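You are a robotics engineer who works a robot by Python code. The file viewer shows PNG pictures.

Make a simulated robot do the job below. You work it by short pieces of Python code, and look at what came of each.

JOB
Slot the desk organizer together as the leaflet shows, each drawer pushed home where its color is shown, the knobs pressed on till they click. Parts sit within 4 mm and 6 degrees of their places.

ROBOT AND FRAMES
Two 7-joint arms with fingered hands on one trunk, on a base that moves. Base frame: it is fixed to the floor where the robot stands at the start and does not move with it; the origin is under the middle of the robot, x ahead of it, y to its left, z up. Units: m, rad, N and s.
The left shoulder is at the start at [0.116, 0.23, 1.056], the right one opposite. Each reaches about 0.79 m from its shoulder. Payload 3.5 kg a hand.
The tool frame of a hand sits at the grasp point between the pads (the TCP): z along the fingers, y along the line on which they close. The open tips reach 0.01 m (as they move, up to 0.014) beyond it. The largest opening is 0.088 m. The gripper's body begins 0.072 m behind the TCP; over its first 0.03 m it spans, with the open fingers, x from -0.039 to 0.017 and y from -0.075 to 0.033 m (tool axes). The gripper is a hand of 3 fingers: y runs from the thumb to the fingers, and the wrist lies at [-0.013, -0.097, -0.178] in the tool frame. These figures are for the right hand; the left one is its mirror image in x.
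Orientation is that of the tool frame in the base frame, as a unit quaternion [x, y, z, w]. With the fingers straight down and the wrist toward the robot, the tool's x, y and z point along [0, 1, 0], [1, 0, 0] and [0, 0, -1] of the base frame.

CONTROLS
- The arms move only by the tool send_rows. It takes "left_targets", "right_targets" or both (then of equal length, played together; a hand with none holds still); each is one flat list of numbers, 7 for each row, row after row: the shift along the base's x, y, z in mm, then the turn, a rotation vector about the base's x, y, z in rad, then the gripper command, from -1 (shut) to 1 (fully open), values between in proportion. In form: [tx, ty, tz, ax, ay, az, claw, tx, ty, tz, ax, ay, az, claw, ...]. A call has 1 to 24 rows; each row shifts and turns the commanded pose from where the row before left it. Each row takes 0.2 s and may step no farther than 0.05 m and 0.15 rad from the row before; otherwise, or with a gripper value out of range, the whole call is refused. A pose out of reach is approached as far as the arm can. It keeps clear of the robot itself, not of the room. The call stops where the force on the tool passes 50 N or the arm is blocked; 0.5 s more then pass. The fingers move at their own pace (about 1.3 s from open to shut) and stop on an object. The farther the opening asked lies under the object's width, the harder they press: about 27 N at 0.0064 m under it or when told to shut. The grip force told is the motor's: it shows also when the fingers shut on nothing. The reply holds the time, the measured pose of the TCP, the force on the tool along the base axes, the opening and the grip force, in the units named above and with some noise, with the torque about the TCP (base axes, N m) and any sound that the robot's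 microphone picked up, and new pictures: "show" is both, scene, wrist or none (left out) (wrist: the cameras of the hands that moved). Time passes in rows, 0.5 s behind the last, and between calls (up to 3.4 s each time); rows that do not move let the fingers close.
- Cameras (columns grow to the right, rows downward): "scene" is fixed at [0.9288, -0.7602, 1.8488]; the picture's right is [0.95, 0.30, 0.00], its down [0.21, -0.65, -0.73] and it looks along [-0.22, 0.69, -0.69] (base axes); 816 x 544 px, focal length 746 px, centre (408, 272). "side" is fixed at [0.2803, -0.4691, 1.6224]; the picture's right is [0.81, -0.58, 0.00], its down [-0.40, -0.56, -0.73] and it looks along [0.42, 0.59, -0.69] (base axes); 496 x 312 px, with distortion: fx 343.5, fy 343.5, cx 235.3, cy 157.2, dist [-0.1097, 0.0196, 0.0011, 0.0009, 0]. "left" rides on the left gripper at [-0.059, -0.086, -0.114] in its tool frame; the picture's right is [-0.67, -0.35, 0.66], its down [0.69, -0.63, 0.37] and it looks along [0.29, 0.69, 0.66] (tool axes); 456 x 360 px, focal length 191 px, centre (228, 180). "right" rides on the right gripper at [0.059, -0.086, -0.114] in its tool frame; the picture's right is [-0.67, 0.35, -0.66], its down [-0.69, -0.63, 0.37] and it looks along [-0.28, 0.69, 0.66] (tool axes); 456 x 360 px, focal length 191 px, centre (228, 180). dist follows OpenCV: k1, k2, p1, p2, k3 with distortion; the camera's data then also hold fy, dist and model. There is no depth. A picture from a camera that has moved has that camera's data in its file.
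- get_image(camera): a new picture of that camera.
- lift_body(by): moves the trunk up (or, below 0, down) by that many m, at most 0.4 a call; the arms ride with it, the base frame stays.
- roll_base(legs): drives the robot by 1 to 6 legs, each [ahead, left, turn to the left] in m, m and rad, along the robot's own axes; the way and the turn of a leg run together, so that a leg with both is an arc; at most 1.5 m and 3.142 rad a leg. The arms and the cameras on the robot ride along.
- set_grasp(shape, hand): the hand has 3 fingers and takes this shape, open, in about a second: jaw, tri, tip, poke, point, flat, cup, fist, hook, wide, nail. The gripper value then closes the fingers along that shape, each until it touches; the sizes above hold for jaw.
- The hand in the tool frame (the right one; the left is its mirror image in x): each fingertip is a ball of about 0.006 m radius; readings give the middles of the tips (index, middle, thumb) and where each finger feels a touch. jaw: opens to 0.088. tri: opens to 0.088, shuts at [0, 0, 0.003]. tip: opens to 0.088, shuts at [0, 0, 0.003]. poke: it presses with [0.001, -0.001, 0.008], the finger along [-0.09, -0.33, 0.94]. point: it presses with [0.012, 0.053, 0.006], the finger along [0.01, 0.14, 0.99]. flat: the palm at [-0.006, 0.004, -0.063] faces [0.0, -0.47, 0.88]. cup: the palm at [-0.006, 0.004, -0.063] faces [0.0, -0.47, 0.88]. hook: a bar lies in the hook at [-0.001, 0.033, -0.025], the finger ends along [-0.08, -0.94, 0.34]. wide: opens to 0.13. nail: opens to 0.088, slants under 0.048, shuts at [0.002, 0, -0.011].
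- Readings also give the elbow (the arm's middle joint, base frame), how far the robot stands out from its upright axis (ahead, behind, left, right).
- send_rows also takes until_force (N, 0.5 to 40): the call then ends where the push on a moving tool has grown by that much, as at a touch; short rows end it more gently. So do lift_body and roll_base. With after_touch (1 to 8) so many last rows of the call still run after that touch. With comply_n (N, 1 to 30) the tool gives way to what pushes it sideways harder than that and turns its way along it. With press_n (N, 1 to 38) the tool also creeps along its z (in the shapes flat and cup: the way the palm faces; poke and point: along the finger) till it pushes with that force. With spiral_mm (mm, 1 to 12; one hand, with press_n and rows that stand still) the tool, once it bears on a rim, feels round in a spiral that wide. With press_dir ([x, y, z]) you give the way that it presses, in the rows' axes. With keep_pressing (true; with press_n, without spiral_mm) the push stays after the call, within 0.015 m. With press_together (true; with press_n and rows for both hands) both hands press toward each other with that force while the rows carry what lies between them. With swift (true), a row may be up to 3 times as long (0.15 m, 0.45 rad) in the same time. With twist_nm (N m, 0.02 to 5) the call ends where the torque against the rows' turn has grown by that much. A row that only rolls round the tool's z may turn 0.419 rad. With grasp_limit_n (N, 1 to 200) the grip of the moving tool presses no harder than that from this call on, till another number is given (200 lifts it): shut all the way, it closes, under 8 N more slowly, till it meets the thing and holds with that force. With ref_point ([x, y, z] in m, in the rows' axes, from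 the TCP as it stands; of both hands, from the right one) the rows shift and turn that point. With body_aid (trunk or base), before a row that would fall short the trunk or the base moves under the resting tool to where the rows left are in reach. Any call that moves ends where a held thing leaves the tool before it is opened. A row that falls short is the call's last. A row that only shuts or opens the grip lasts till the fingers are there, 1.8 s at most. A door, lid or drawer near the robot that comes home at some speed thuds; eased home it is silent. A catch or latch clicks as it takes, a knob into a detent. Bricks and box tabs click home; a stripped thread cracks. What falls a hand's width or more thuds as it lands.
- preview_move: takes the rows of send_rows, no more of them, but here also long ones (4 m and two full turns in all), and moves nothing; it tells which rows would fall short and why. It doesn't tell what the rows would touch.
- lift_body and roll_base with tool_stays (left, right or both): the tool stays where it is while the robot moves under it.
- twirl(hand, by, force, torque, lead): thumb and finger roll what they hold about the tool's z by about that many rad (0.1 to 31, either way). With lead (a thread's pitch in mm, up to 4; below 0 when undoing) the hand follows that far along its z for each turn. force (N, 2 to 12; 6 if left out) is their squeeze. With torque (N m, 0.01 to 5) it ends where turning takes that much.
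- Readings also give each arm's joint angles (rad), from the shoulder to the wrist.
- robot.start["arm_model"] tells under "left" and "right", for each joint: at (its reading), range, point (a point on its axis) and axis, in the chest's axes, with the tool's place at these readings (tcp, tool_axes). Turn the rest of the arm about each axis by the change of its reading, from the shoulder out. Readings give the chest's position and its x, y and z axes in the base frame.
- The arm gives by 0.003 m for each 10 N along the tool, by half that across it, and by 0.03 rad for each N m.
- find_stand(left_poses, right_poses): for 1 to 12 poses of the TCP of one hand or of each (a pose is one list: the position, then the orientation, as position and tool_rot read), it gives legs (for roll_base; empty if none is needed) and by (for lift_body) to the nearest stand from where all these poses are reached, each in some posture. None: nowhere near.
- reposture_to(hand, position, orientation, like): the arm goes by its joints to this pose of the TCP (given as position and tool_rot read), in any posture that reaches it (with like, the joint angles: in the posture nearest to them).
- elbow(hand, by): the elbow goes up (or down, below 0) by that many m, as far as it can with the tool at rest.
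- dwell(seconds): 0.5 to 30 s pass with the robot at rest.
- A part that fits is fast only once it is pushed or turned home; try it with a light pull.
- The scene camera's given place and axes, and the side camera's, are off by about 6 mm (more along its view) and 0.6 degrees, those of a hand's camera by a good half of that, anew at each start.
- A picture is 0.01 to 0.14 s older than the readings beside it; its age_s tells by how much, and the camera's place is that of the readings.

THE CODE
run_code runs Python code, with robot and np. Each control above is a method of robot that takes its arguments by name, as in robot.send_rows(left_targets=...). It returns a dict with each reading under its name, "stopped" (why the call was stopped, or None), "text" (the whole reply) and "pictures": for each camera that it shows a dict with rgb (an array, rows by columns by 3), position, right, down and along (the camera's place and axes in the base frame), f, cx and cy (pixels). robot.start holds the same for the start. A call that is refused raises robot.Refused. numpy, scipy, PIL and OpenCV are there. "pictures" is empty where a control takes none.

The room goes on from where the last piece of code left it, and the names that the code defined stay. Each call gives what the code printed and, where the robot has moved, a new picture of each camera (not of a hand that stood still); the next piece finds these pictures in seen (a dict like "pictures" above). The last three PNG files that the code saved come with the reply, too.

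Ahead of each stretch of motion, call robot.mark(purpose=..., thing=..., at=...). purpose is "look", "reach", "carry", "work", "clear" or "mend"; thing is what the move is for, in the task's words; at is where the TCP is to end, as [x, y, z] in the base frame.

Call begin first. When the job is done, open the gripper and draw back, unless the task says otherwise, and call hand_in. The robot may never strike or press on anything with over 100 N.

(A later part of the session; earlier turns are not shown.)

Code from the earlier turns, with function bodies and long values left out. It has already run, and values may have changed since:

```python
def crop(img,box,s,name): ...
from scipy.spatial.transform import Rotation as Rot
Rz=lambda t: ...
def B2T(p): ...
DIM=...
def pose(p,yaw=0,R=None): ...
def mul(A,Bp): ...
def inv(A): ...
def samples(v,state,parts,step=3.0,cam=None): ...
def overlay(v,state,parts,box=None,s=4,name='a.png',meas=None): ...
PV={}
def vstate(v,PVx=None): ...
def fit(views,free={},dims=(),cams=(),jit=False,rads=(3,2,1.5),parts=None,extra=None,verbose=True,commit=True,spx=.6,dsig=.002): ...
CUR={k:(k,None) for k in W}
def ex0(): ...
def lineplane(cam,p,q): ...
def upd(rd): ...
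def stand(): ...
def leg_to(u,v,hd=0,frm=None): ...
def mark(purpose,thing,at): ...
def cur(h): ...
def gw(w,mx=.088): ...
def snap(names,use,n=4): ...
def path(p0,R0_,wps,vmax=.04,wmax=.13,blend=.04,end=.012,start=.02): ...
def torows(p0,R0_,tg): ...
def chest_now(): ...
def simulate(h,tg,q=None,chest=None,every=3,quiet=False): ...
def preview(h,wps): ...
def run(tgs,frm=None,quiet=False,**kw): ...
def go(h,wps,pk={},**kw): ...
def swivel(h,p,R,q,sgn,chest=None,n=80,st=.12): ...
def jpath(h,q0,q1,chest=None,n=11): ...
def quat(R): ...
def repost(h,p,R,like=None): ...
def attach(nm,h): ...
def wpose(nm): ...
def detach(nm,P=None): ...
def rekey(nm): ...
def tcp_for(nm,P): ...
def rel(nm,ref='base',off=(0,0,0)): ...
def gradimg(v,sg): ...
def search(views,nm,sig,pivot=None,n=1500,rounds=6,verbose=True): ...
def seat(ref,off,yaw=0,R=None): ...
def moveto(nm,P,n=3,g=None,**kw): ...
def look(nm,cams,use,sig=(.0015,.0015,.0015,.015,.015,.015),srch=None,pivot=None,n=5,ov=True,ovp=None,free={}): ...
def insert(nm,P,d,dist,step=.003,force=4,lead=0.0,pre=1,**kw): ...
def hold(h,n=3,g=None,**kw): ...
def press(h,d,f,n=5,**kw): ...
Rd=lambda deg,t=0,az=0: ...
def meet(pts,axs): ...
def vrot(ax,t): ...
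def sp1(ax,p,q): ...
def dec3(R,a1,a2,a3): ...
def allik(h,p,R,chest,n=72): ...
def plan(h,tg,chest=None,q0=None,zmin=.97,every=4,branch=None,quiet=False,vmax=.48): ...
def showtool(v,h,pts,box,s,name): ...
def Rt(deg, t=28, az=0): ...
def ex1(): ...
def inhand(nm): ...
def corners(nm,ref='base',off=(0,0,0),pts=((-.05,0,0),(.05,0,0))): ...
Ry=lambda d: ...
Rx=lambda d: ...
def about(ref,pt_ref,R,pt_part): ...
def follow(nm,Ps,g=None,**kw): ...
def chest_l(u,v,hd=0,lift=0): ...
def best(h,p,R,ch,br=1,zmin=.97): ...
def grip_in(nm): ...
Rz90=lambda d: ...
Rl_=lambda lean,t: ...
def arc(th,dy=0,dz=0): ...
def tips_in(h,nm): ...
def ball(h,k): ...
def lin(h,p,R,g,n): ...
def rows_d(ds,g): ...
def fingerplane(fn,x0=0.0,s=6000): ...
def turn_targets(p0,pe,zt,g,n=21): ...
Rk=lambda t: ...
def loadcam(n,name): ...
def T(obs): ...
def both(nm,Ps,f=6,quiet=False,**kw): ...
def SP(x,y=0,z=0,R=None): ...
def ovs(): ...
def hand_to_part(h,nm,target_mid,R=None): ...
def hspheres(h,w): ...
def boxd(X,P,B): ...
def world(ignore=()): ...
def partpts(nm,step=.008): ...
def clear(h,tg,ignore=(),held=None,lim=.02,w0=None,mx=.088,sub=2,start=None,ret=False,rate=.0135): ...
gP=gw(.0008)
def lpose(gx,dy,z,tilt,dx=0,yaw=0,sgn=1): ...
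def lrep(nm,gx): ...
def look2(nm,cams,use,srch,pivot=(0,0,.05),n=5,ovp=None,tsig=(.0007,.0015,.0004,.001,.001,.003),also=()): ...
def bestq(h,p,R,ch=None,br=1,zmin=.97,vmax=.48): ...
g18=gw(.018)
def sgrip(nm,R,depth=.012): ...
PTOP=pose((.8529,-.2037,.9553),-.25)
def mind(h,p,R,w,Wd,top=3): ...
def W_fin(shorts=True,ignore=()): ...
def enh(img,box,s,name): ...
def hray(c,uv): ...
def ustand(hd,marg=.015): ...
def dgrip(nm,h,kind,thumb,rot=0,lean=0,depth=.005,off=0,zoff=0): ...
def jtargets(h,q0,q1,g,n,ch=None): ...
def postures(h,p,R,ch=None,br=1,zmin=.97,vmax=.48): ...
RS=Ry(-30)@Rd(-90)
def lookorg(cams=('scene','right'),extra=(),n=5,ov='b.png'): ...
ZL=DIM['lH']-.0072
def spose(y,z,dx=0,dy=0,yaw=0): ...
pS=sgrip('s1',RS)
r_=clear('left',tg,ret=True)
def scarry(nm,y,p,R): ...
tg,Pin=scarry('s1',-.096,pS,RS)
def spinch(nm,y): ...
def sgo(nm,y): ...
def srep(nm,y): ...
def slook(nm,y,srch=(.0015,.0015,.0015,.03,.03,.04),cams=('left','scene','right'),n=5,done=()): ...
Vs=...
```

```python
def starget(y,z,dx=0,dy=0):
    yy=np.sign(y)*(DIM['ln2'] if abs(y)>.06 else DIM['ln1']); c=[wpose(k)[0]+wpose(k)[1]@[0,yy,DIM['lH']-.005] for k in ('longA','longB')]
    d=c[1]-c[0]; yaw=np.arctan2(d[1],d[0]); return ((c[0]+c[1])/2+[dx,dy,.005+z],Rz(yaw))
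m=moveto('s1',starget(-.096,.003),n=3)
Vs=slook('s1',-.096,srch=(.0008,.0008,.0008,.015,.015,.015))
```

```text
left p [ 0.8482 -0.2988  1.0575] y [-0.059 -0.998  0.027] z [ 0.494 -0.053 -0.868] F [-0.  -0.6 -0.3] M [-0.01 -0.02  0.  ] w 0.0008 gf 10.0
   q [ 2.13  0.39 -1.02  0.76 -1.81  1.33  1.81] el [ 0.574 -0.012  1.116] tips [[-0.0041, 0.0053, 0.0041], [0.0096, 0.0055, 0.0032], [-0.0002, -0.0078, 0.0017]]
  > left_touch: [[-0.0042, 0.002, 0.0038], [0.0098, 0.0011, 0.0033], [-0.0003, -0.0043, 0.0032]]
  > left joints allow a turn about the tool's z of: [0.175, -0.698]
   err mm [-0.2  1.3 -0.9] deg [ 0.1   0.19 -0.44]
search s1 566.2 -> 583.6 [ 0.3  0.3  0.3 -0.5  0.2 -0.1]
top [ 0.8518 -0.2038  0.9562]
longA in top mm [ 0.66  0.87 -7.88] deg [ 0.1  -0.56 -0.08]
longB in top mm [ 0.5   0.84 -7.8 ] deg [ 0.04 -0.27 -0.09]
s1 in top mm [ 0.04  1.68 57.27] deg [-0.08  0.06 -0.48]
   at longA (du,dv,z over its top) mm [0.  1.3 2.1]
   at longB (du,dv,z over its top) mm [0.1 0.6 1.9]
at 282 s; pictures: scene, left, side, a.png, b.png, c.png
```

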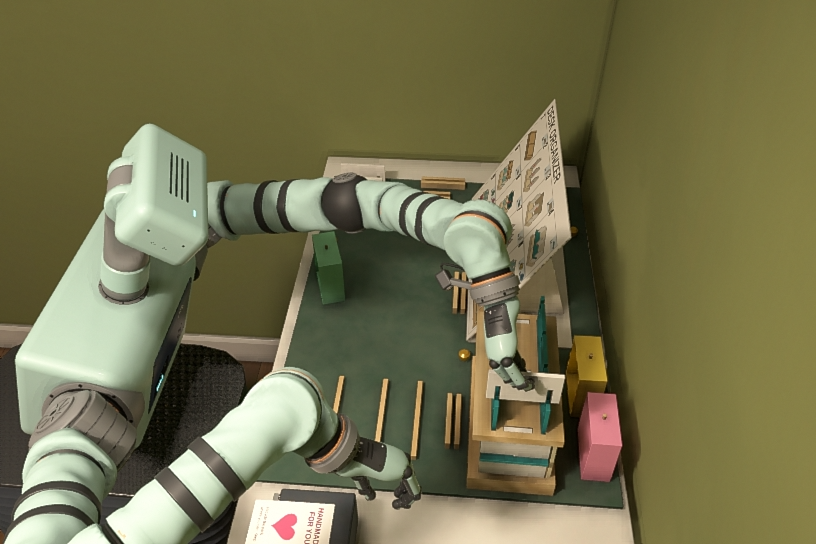

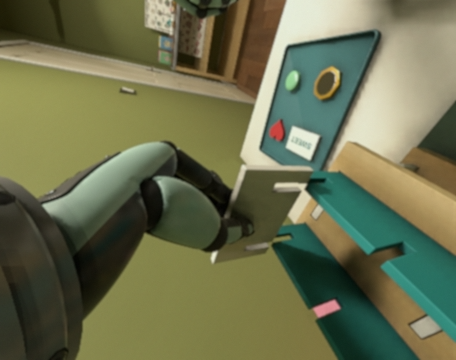

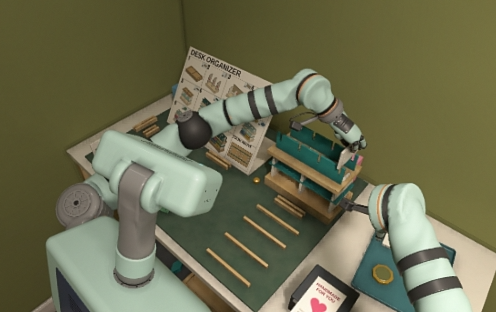

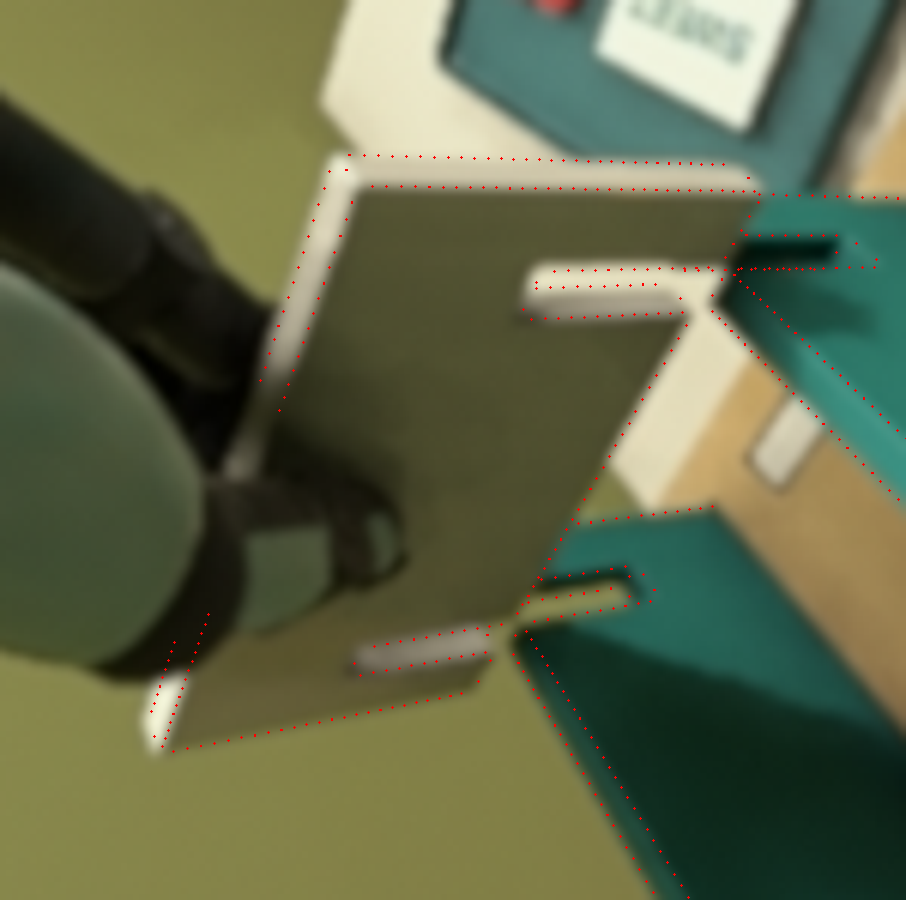

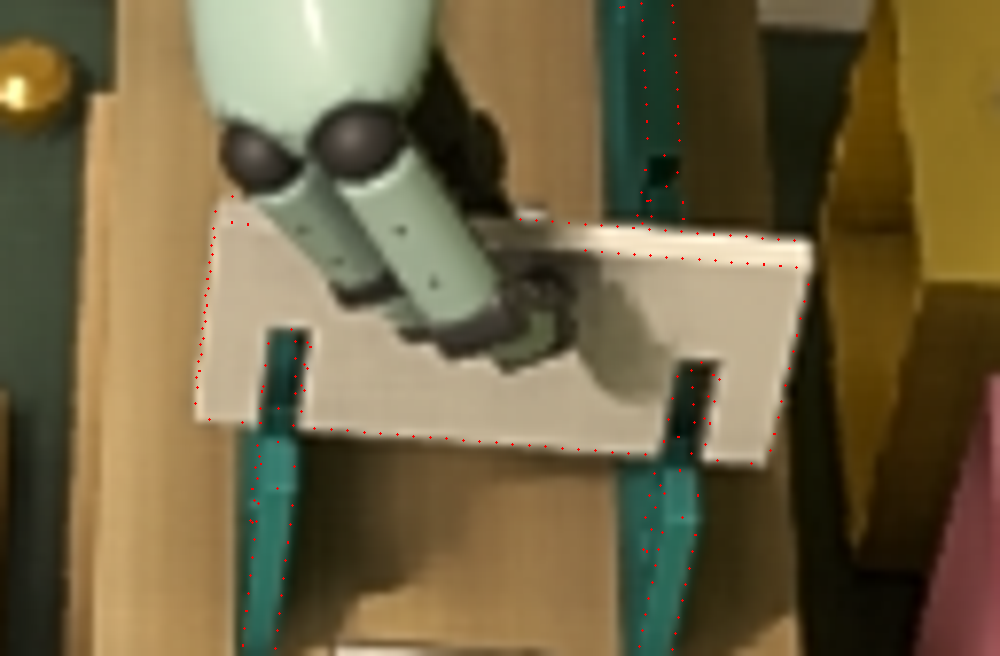

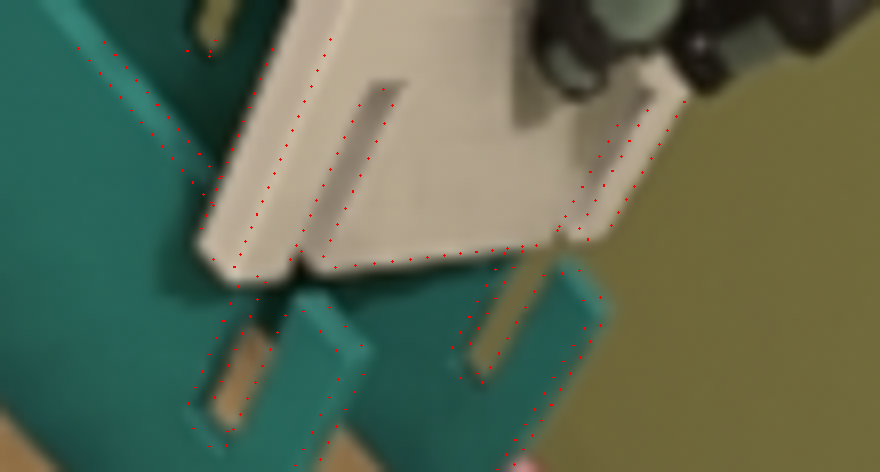

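```python
m=follow('s1',[starget(-.096,z) for z in (.0015,-.001,-.004,-.009,-.016,-.022)])
Vs=slook('s1',-.096,srch=(.0008,.0008,.0008,.015,.015,.015))
```

```text
left p [ 0.848  -0.3007  1.0324] y [-0.051 -0.998  0.026] z [ 0.493 -0.048 -0.869] F [-0.3  0.8  0.1] M [-0.02  0.   -0.03] w 0.0008 gf 10.0
   q [ 2.07  0.42 -1.03  0.85 -1.83  1.28  1.88] el [0.582 0.002 1.103] tips [[-0.0041, 0.0053, 0.0041], [0.0096, 0.0055, 0.0032], [-0.0002, -0.0078, 0.0017]]
  > left_touch: [[-0.0041, 0.0018, 0.0043], [0.0104, 0.0009, 0.0025], [-0.0002, -0.0044, 0.0027]]
  > left joints allow a turn about the tool's z of: [0.175, -0.698]
   err mm [-0.  -0.9 -1.1] deg [-0.05  0.29 -0.04]
search s1 403.2 -> 471.7 [ 0.3 -1.1 -1.1  0.   0.2  0. ]
top [ 0.8519 -0.2036  0.9562]
longA in top mm [ 0.75  0.81 -7.7 ] deg [ 0.11 -0.68 -0.04]
longB in top mm [ 0.54  0.83 -7.53] deg [ 0.03 -0.38 -0.08]
s1 in top mm [-0.44  0.62 32.93] deg [ 0.09 -0.1   0.02]
   at longA (du,dv,z over its top) mm [ -0.8  -0.1 -22.5]
   at longB (du,dv,z over its top) mm [ -0.4  -0.1 -22.6]
at 283 s; pictures: scene, left, side, a.png, b.png, c.png
```

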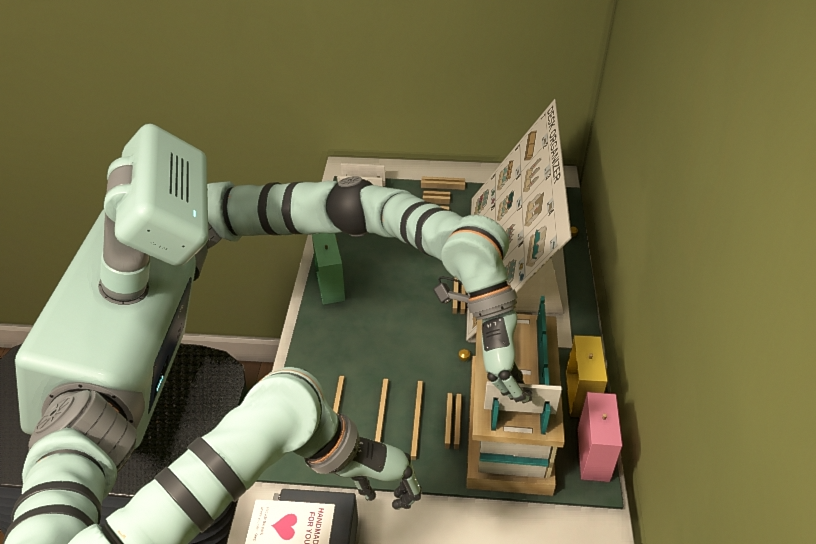

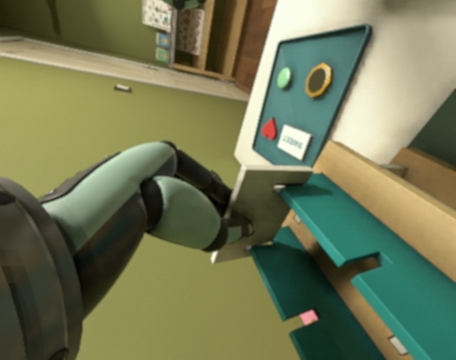

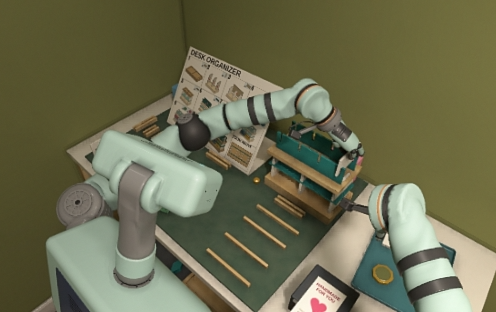

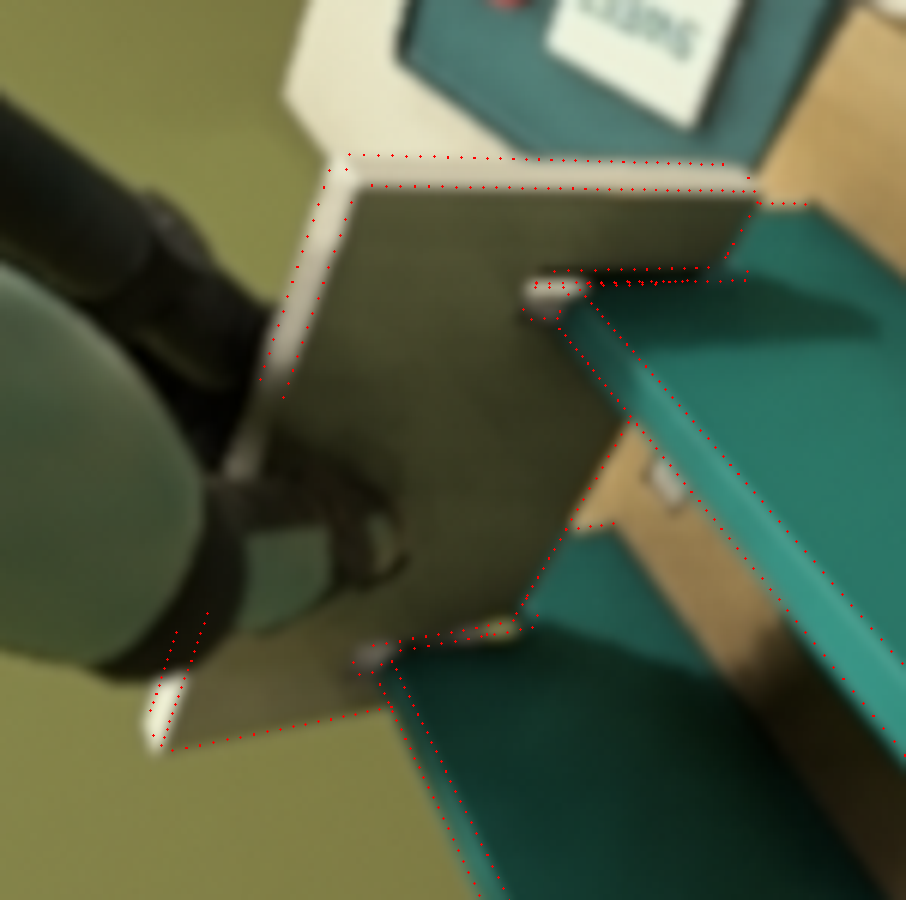

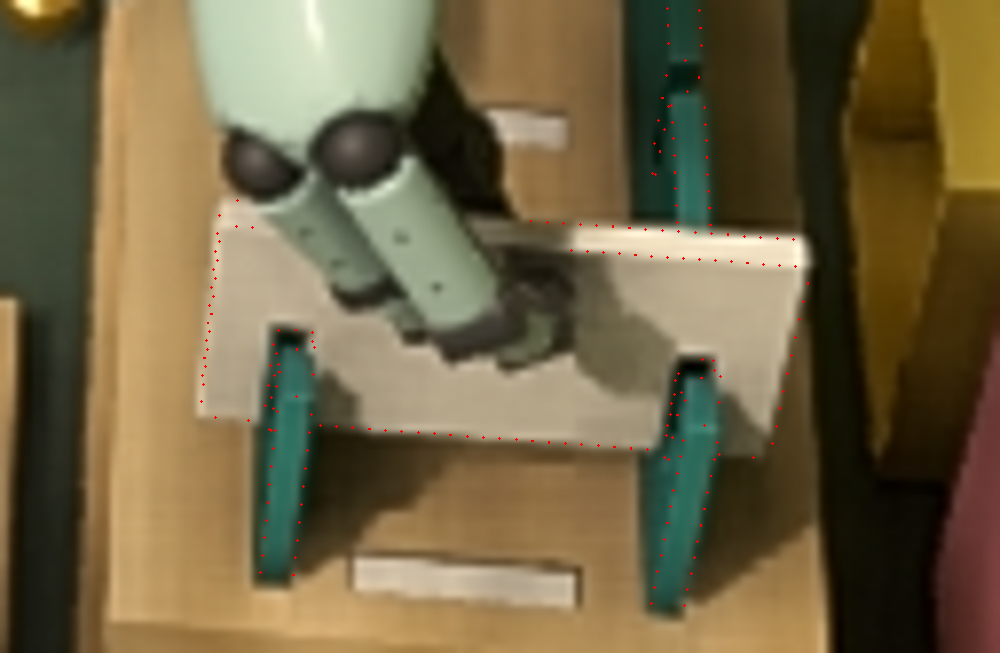

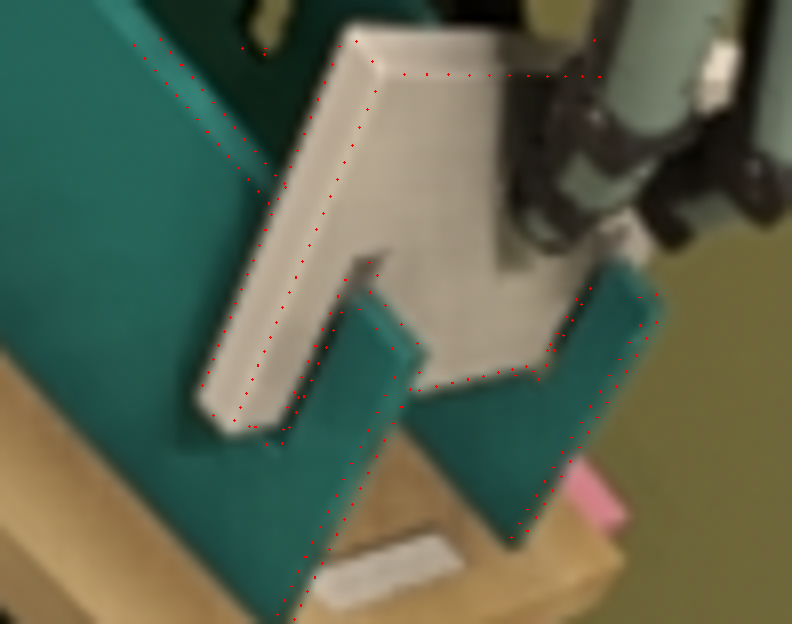

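```python
def sfinish(nm,y):
    m=follow(nm,[starget(y,z,dx=.0002) for z in (-.024,-.027,-.030,-.034,-.039,-.044,-.049,-.053,-.056,-.058)],until_force=3.5)
sfinish('s1',-.096)
Vs=slook('s1',-.096,srch=(.0008,.0008,.0015,.015,.015,.015))
```

```text
STOPPED: stopped in row 5 (left hand): the force on the tool changed by as much as was asked; the commanded pose now lies on the row's line, as far along as the tool got
left p [ 0.8473 -0.2995  1.0245] y [-0.051 -0.998  0.026] z [ 0.493 -0.048 -0.869] F [-0.1 -0.2  0. ] M [ 0.    0.   -0.01] w 0.001 gf 10.7
   q [ 2.06  0.42 -1.03  0.87 -1.84  1.27  1.9 ] el [0.582 0.001 1.097] tips [[-0.0041, 0.0053, 0.0041], [0.0096, 0.0054, 0.003], [0.0024, -0.0084, 0.0024]]
  > left_touch: [[-0.0035, 0.0012, 0.0031], [0.0089, 0.0018, 0.0019], [0.001, -0.0053, 0.002]]
  > left joints allow a turn about the tool's z of: [0.175, -0.698]
  > stopped in row 5 (left hand): the force on the tool changed by as much as was asked; the commanded pose now lies on the row's line, as far along as the tool got
   err mm [-1.4  1.  27.5] deg [ 0.09  0.02 -0.06]
search s1 238.1 -> 382.1 [ 1.9 -0.4 -0.1  0.1 -3.2  2.9]
top [ 0.8517 -0.2035  0.9559]
longA in top mm [ 0.98  0.77 -7.51] deg [ 0.14 -0.77 -0.04]
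longB in top mm [ 0.12  0.44 -7.6 ] deg [ 0.05 -1.06 -0.08]
s1 in top mm [-1.36  3.1  26.62] deg [ 3.4   3.02 -2.97]
   at longA (du,dv,z over its top) mm [ -1.8   4.2 -26.9]
   at longB (du,dv,z over its top) mm [ -0.7   1.  -30.8]
at 285 s; pictures: scene, left, side, a.png, b.png, c.png
```

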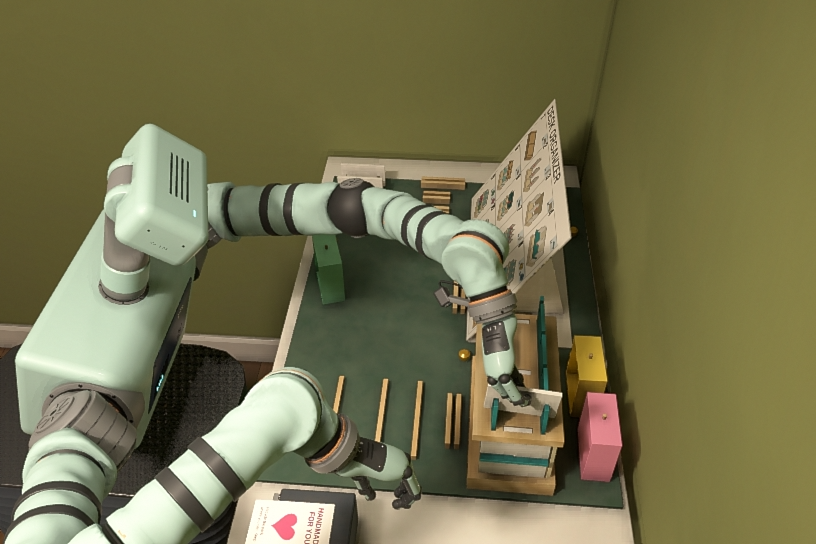

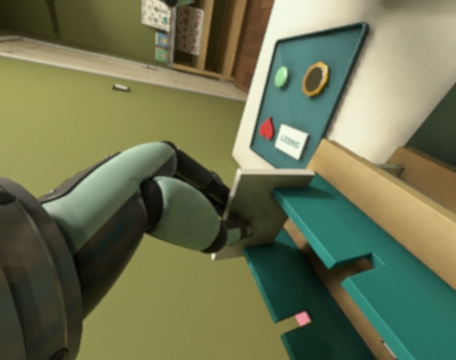

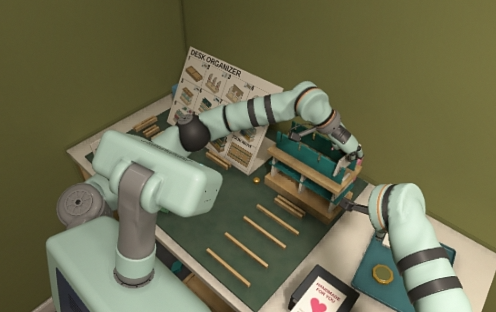

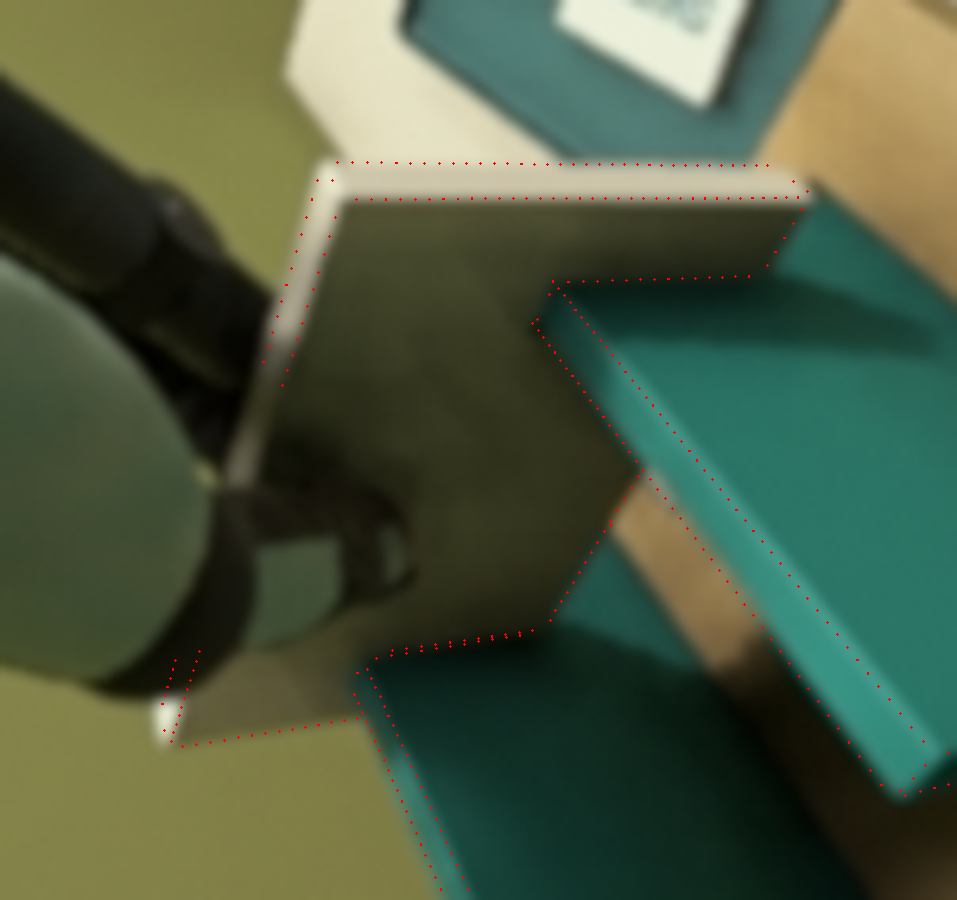

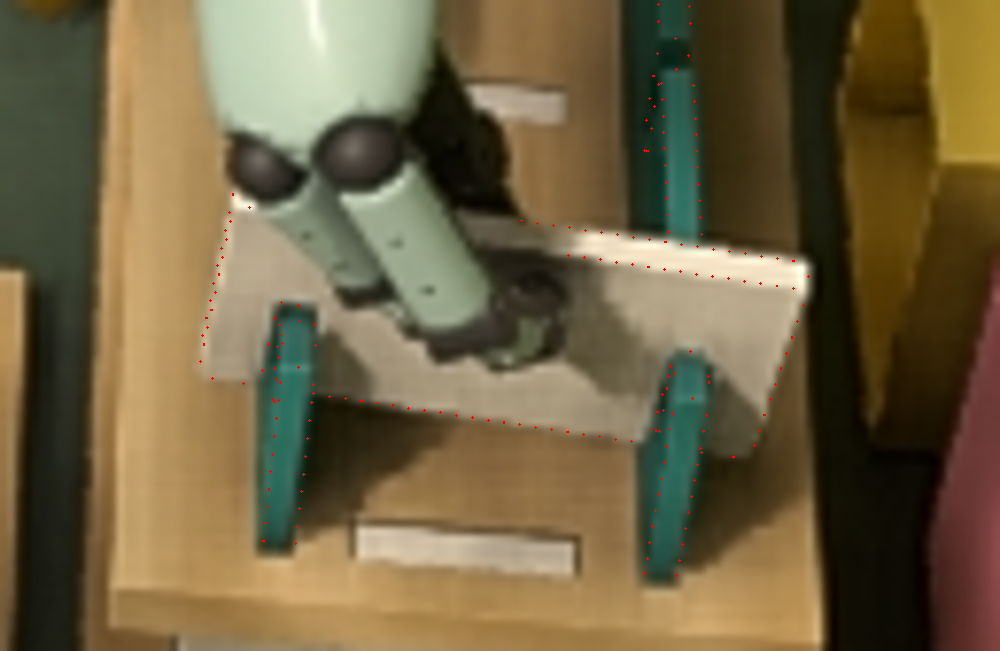

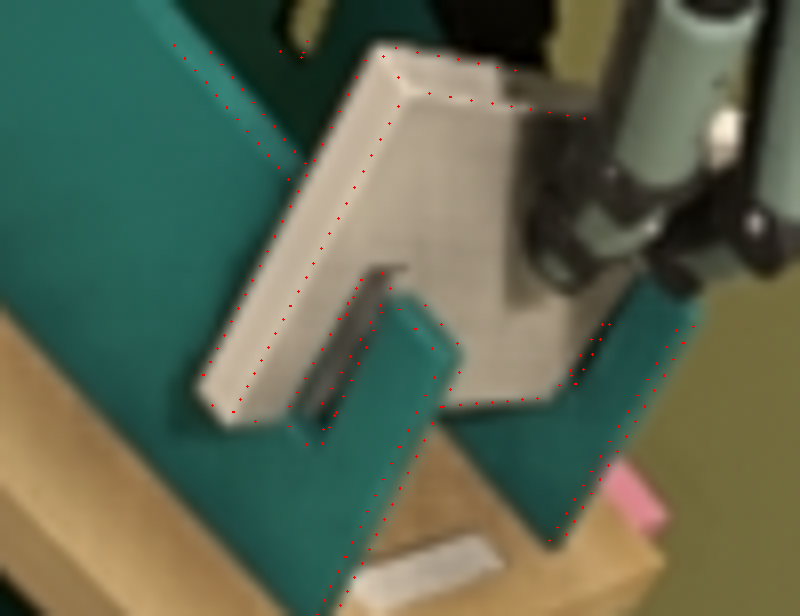

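```python
mark('mend','short divider',cur('left')[0])
def srear(y,zr,pitch,yaw=0,dy=0):
    P0=starget(y,0,dy=dy); pr=P0[0]+P0[1]@[DIM['dn'],0,0]+[0,0,zr+DIM['dnd']]; R=P0[1]@Rz(np.radians(yaw))@Ry(pitch)
    return (pr-R@np.array([DIM['dn'],0,DIM['dnd']]),R)
P=wpose('s1'); P1=srear(-.096,-.0303,3.0,yaw=.8,dy=-.0003)
half=((P[0]+P1[0])/2+[0,0,.0003],Rot.from_rotvec(Rot.from_matrix(P1[1]@P[1].T).as_rotvec()/2).as_matrix()@P[1])
m=follow('s1',[half,P1,srear(-.096,-.031,2,yaw=.8,dy=-.0003),srear(-.096,-.0318,1,yaw=.5,dy=-.0003),srear(-.096,-.033,0,yaw=.2,dy=-.0003)],until_force=3.5)
Vs=slook('s1',-.096,srch=(.0008,.001,.0015,.025,.025,.025))
```

```text
left p [ 0.8458 -0.3012  1.0198] y [ 0.002 -0.997  0.081] z [ 0.548 -0.067 -0.834] F [0.4 0.8 0.4] M [0. 0. 0.] w 0.0007 gf 9.8
   q [ 2.    0.48 -1.03  1.06 -1.93  1.14  2.11] el [0.584 0.027 1.08 ] tips [[-0.0041, 0.0053, 0.0041], [0.0096, 0.0054, 0.003], [0.0008, -0.0089, 0.0019]]
  > left_touch: [[-0.0036, 0.0008, 0.0026], [0.0096, 0.0024, 0.0031], [0.0006, -0.005, 0.0029]]
  > left joints allow a turn about the tool's z of: [0.524, -0.524]
   err mm [-0.2 -0.9 -0.5] deg [ 0.19 -0.28  0.29]
search s1 313.6 -> 398.3 [-1.2 -1.9  0.1 -1.9  0.6 -0.5]
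top [ 0.8518 -0.2033  0.9559]
longA in top mm [ 0.72  0.37 -7.41] deg [ 0.13 -0.91 -0.07]
longB in top mm [ 0.2  -0.14 -7.34] deg [ 0.05 -0.96 -0.15]
s1 in top mm [-1.1  -0.64 21.46] deg [-1.22 -1.05 -0.31]
   at longA (du,dv,z over its top) mm [ -1.4  -0.7 -34.7]
   at longB (du,dv,z over its top) mm [ -0.4  -0.6 -33.7]
at 286 s; pictures: scene, left, side, a.png, b.png, c.png
```

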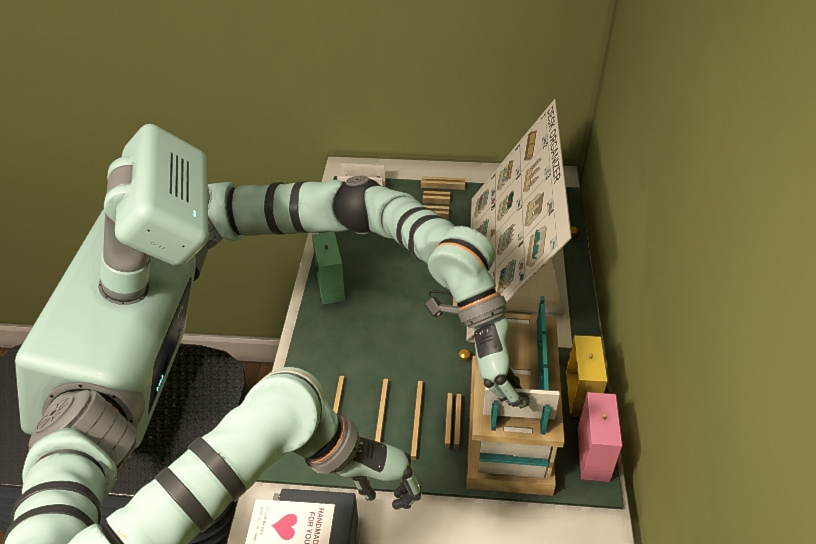

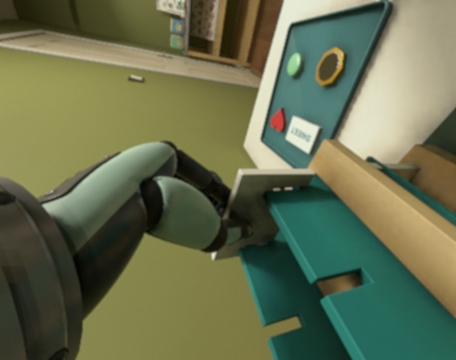

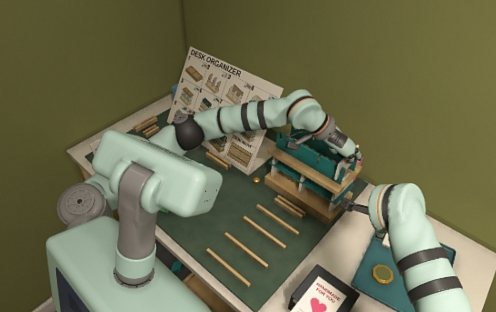

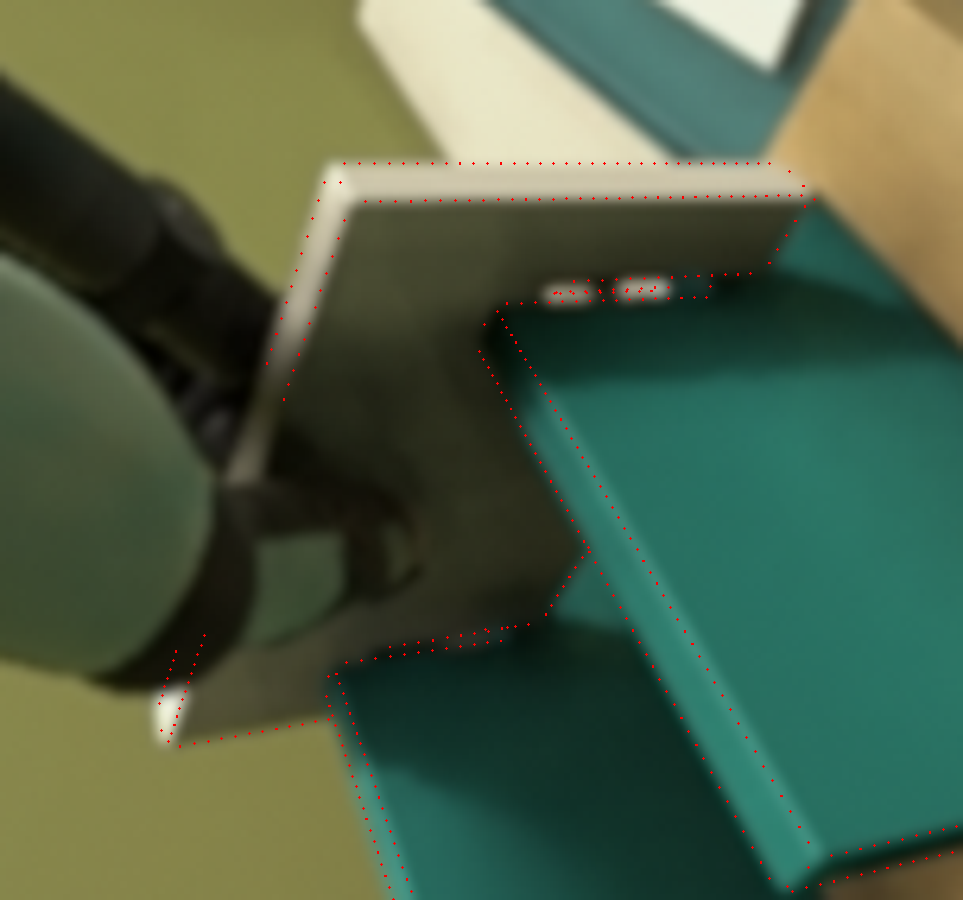

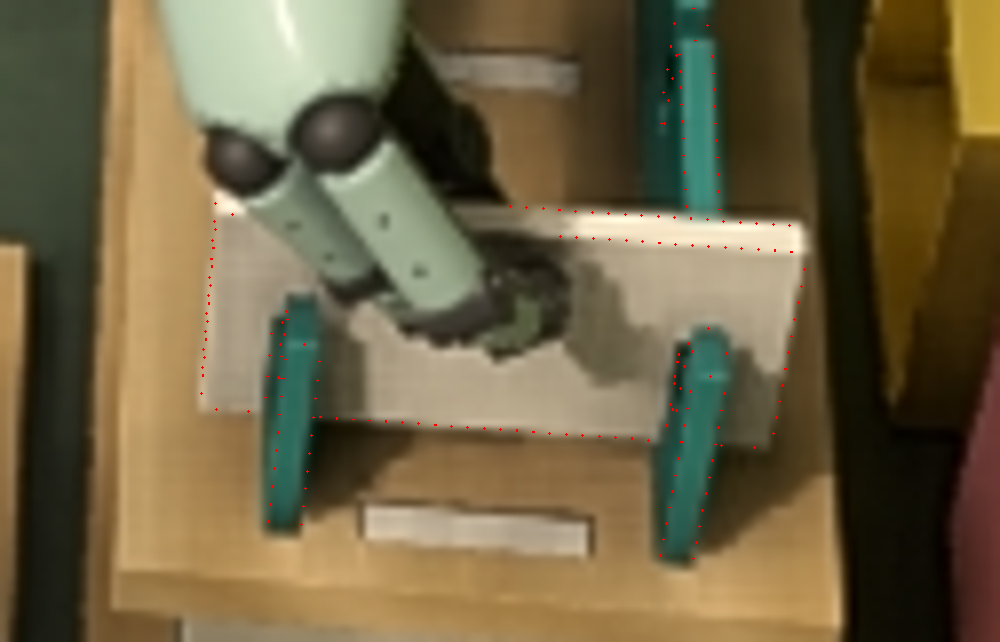

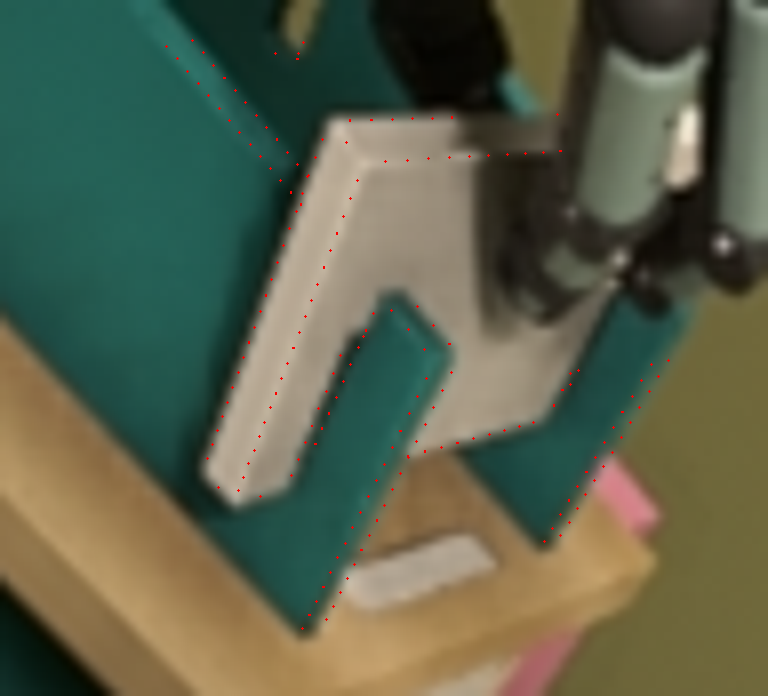

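```python
mark('work','short divider',cur('left')[0]-[0,0,.022])
Ps=[starget(-.096,z,dy=-.0002) for z in (-.038,-.043,-.048,-.052,-.055,-.0575)]
tg=[(*tcp_for('s1',P),gP) for P in Ps]; r_=clear('left',tg,w0=.004,ret=True); print(r_)
m=run({'left':tg},until_force=3.5)
Vs=slook('s1',-.096,srch=(.0008,.001,.0015,.02,.02,.02))
```

```text
{'longA': (np.float64(0.003086674787834554), 'thumb', 5), 'longB': (np.float64(0.019200734026733373), 'mid', 2)}
STOPPED: stopped in row 6 (left hand): the force on the tool changed by as much as was asked; the commanded pose now lies on the row's line, as far along as the tool got
left p [ 0.8473 -0.3017  0.998 ] y [ 0.007 -0.998  0.065] z [ 0.539 -0.051 -0.841] F [-0.4  0.1  2.7] M [-0.01  0.02 -0.01] w 0.0012 gf 9.8
   q [ 1.97  0.47 -1.04  1.05 -1.94  1.13  2.1 ] el [0.587 0.026 1.073] tips [[-0.0041, 0.0053, 0.0041], [0.0096, 0.0054, 0.003], [-0.0003, -0.0082, 0.0018]]
  > left_touch: [[-0.0044, 0.0012, 0.0033], [0.0093, 0.0019, 0.0025], [0.0, -0.0048, 0.0026]]
  > left joints allow a turn about the tool's z of: [0.524, -0.524]
  > stopped in row 6 (left hand): the force on the tool changed by as much as was asked; the commanded pose now lies on the row's line, as far along as the tool got
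   err mm [ 0.4 -0.   1.5] deg [-0.31 -0.15  0.28]
search s1 249.9 -> 297.8 [ 1.5 -0.2 -0.2 -0.2  0.3 -0.5]
top [ 0.8518 -0.2036  0.9559]
longA in top mm [ 1.13 -0.32 -7.16] deg [ 0.11 -0.74 -0.07]
longB in top mm [ 0.51  0.3  -7.37] deg [ 0.04 -0.63 -0.14]
s1 in top mm [ 1.25 -0.43  0.93] deg [-0.43 -0.55  0.73]
   at longA (du,dv,z over its top) mm [  0.2  -0.5 -55.3]
   at longB (du,dv,z over its top) mm [  1.2  -0.2 -54.5]
at 288 s; pictures: scene, left, side, a.png, b.png, c.png
```

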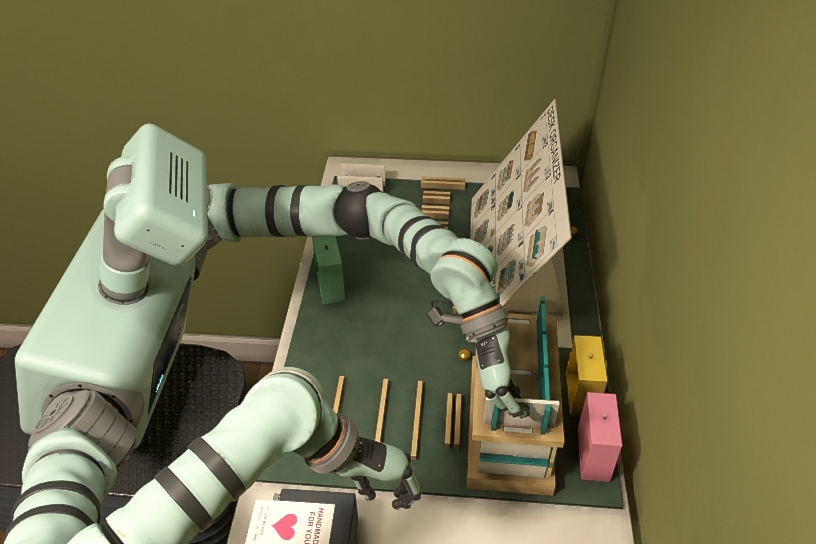

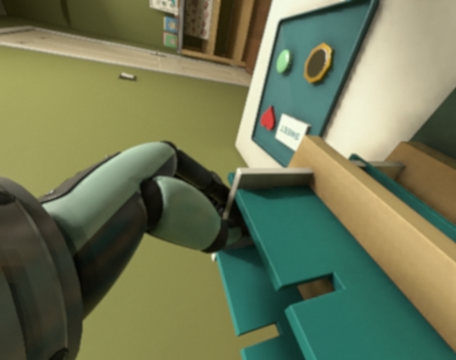

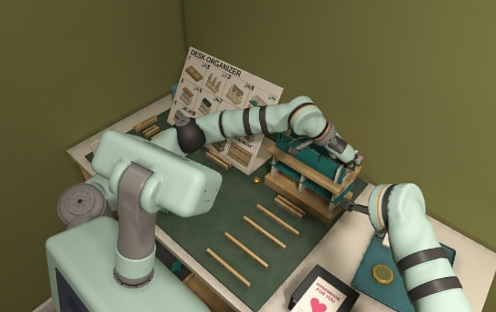

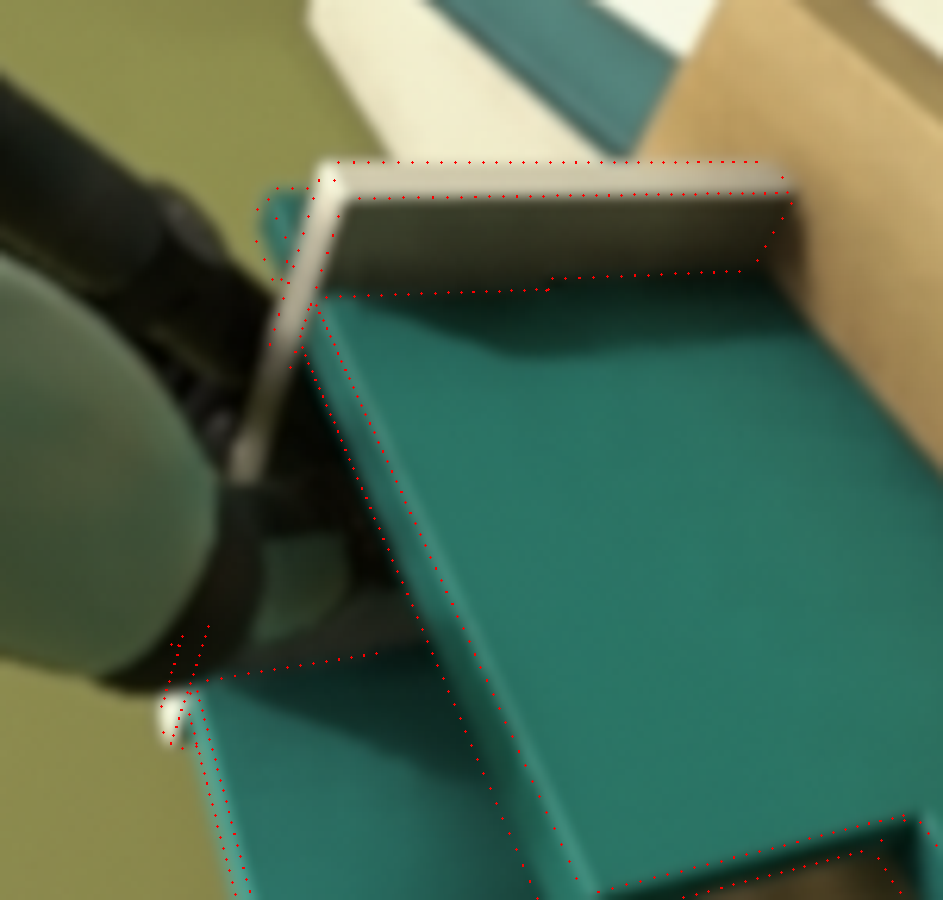

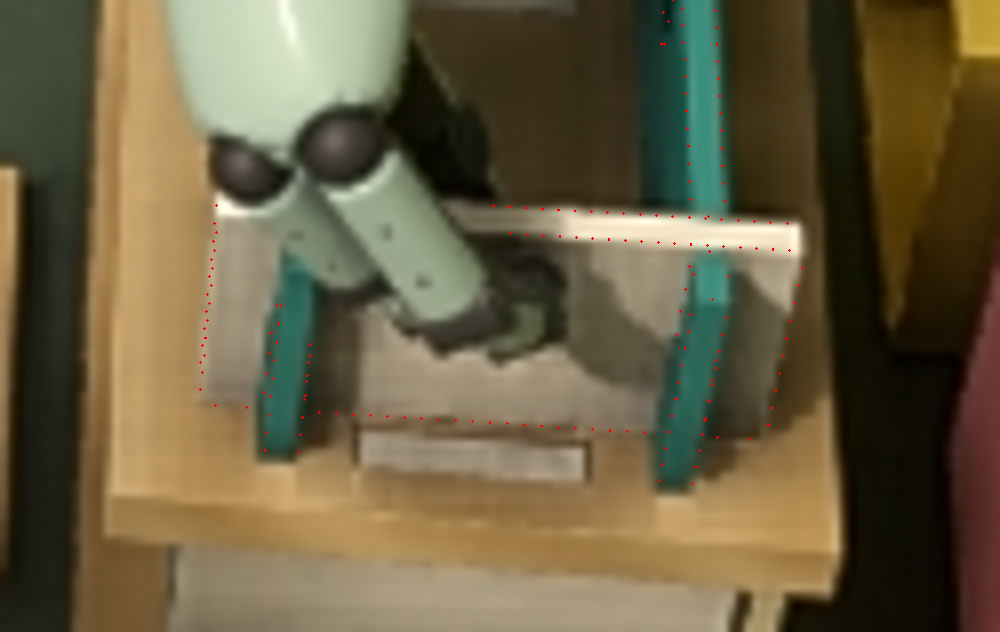

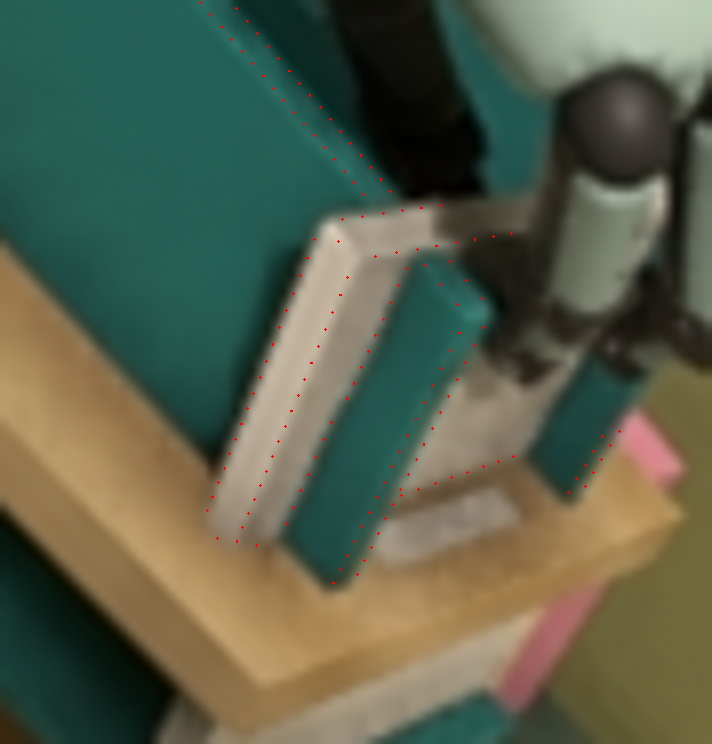

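```python
detach('s1')
Wd=world(('s2','s3','s4'))
for nm,y in (('s2',-.032),('s3',.032),('s4',.096)):
    for t in (12,16,20,24,28):
        R=Ry(-t)@Rd(-90); Pin=mul(inv((sgrip(nm,R,.011),R)),wpose(nm)); p,Rr=mul(starget(y,-.055),inv(Pin))
        print(nm,t,[(float(a),b,c) for a,b,c in mind('left',p,Rr,.016,Wd,2)],bestq('left',p+[0,0,.07],Rr))
def sback(nm,R,hover=.03,depth=.011):
    p,R0_=cur('left'); pS=sgrip(nm,R,depth)
    tg=[(p,R0_,g18)]*2+path(p,R0_,[(p+[0,0,.032],R0_,g18),((.76,p[1]+.12,1.055),R0_,g18),((.66,.17,1.0),R,g18),(pS+[.012,-.012,.06],R,g18),(pS+[0,0,hover],R,g18)],vmax=.045,blend=.022,start=.012,end=.01)
    return tg,pS
RS=Ry(-22)@Rd(-90); tg,pS=sback('s2',RS); print(len(tg)); simulate('left',tg,every=4); clear('left',tg)
```

```text
s2 12 [(15.0, 'longA', 'idx'), (17.3, 'longB', 'mid')]   --  
s2 16 [(13.3, 'longA', 'idx'), (17.4, 'longB', 'mid')]   --  
s2 20 [(11.7, 'longA', 'idx'), (17.6, 'longB', 'mid')] 0.49(q4 0.5 q7 1.6)
s2 24 [(9.8, 'longA', 'idx'), (17.8, 'longB', 'mid')] 0.68(q4 0.7 q7 1.7)
s2 28 [(7.9, 'longA', 'idx'), (18.0, 'longB', 'mid')] 0.82(q4 0.9 q7 1.8)
s3 12 [(14.8, 'longA', 'idx'), (17.4, 'longB', 'mid')]   --  
s3 16 [(13.2, 'longA', 'idx'), (17.5, 'longB', 'mid')] 0.53(q4 0.6 q7 1.5)
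s3 20 [(11.5, 'longA', 'idx'), (17.7, 'longB', 'mid')] 0.71(q4 0.7 q7 1.6)
s3 24 [(9.6, 'longA', 'idx'), (17.9, 'longB', 'mid')] 0.85(q4 0.9 q7 1.7)
s3 28 [(7.7, 'longA', 'idx'), (18.1, 'longB', 'mid')] 0.94(q4 1.0 q7 1.8)
s4 12 [(14.9, 'longA', 'idx'), (17.4, 'longB', 'mid')] 0.44(q4 0.5 q7 1.3)
s4 16 [(13.2, 'longA', 'idx'), (17.5, 'longB', 'mid')] 0.65(q4 0.7 q7 1.4)
s4 20 [(11.5, 'longA', 'idx'), (17.7, 'longB', 'mid')] 0.80(q4 0.8 q7 1.5)
s4 24 [(9.6, 'longA', 'idx'), (17.9, 'longB', 'mid')] 0.92(q4 1.0 q7 1.6)
s4 28 [(7.7, 'longA', 'idx'), (18.2, 'longB', 'mid')] 1.01(q4 1.1 q7 1.7)
23
0 ok [ 0.847 -0.302  0.998] q [ 1.97  0.46 -1.04  1.02 -1.93  1.13  2.09] el [0.59 0.02 1.07] wr [ 0.76 -0.2   1.15]
4 ok [ 0.82  -0.264  1.038] q [ 1.99  0.62 -1.02  1.24 -1.93  1.21  2.16] el [0.58 0.07 1.09] wr [ 0.73 -0.16  1.19]
8 ok [ 0.74  -0.112  1.044] q [ 1.81  1.14 -0.88  1.79 -1.78  1.3   2.18] el [0.52 0.22 1.08] wr [ 0.66 -0.01  1.2 ]
12 ok [0.693 0.055 1.018] q [ 1.48  1.62 -0.71  1.87 -1.38  1.35  1.74] el [0.4  0.31 1.09] wr [0.63 0.16 1.18]
16 ok [0.629 0.211 0.979] q [ 1.15  2.1  -0.83  1.77 -0.87  1.39  1.01] el [0.29 0.31 1.14] wr [0.57 0.31 1.15]
20 ok [0.538 0.329 0.912] q [ 1.12  2.3  -1.31  1.66 -0.65  1.5   0.34] el [0.24 0.3  1.17] wr [0.48 0.43 1.08]
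22 ok [0.526 0.342 0.887] q [ 1.11  2.28 -1.4   1.64 -0.62  1.48  0.25] el [0.24 0.3  1.16] wr [0.47 0.44 1.06]
left clear: s1 -1.5(thumb@0), longA 3.3(thumb@1), s2 14.5(idx@22), longB 19.4(mid@0)
at 288 s; pictures: none, as the robot has not moved
```

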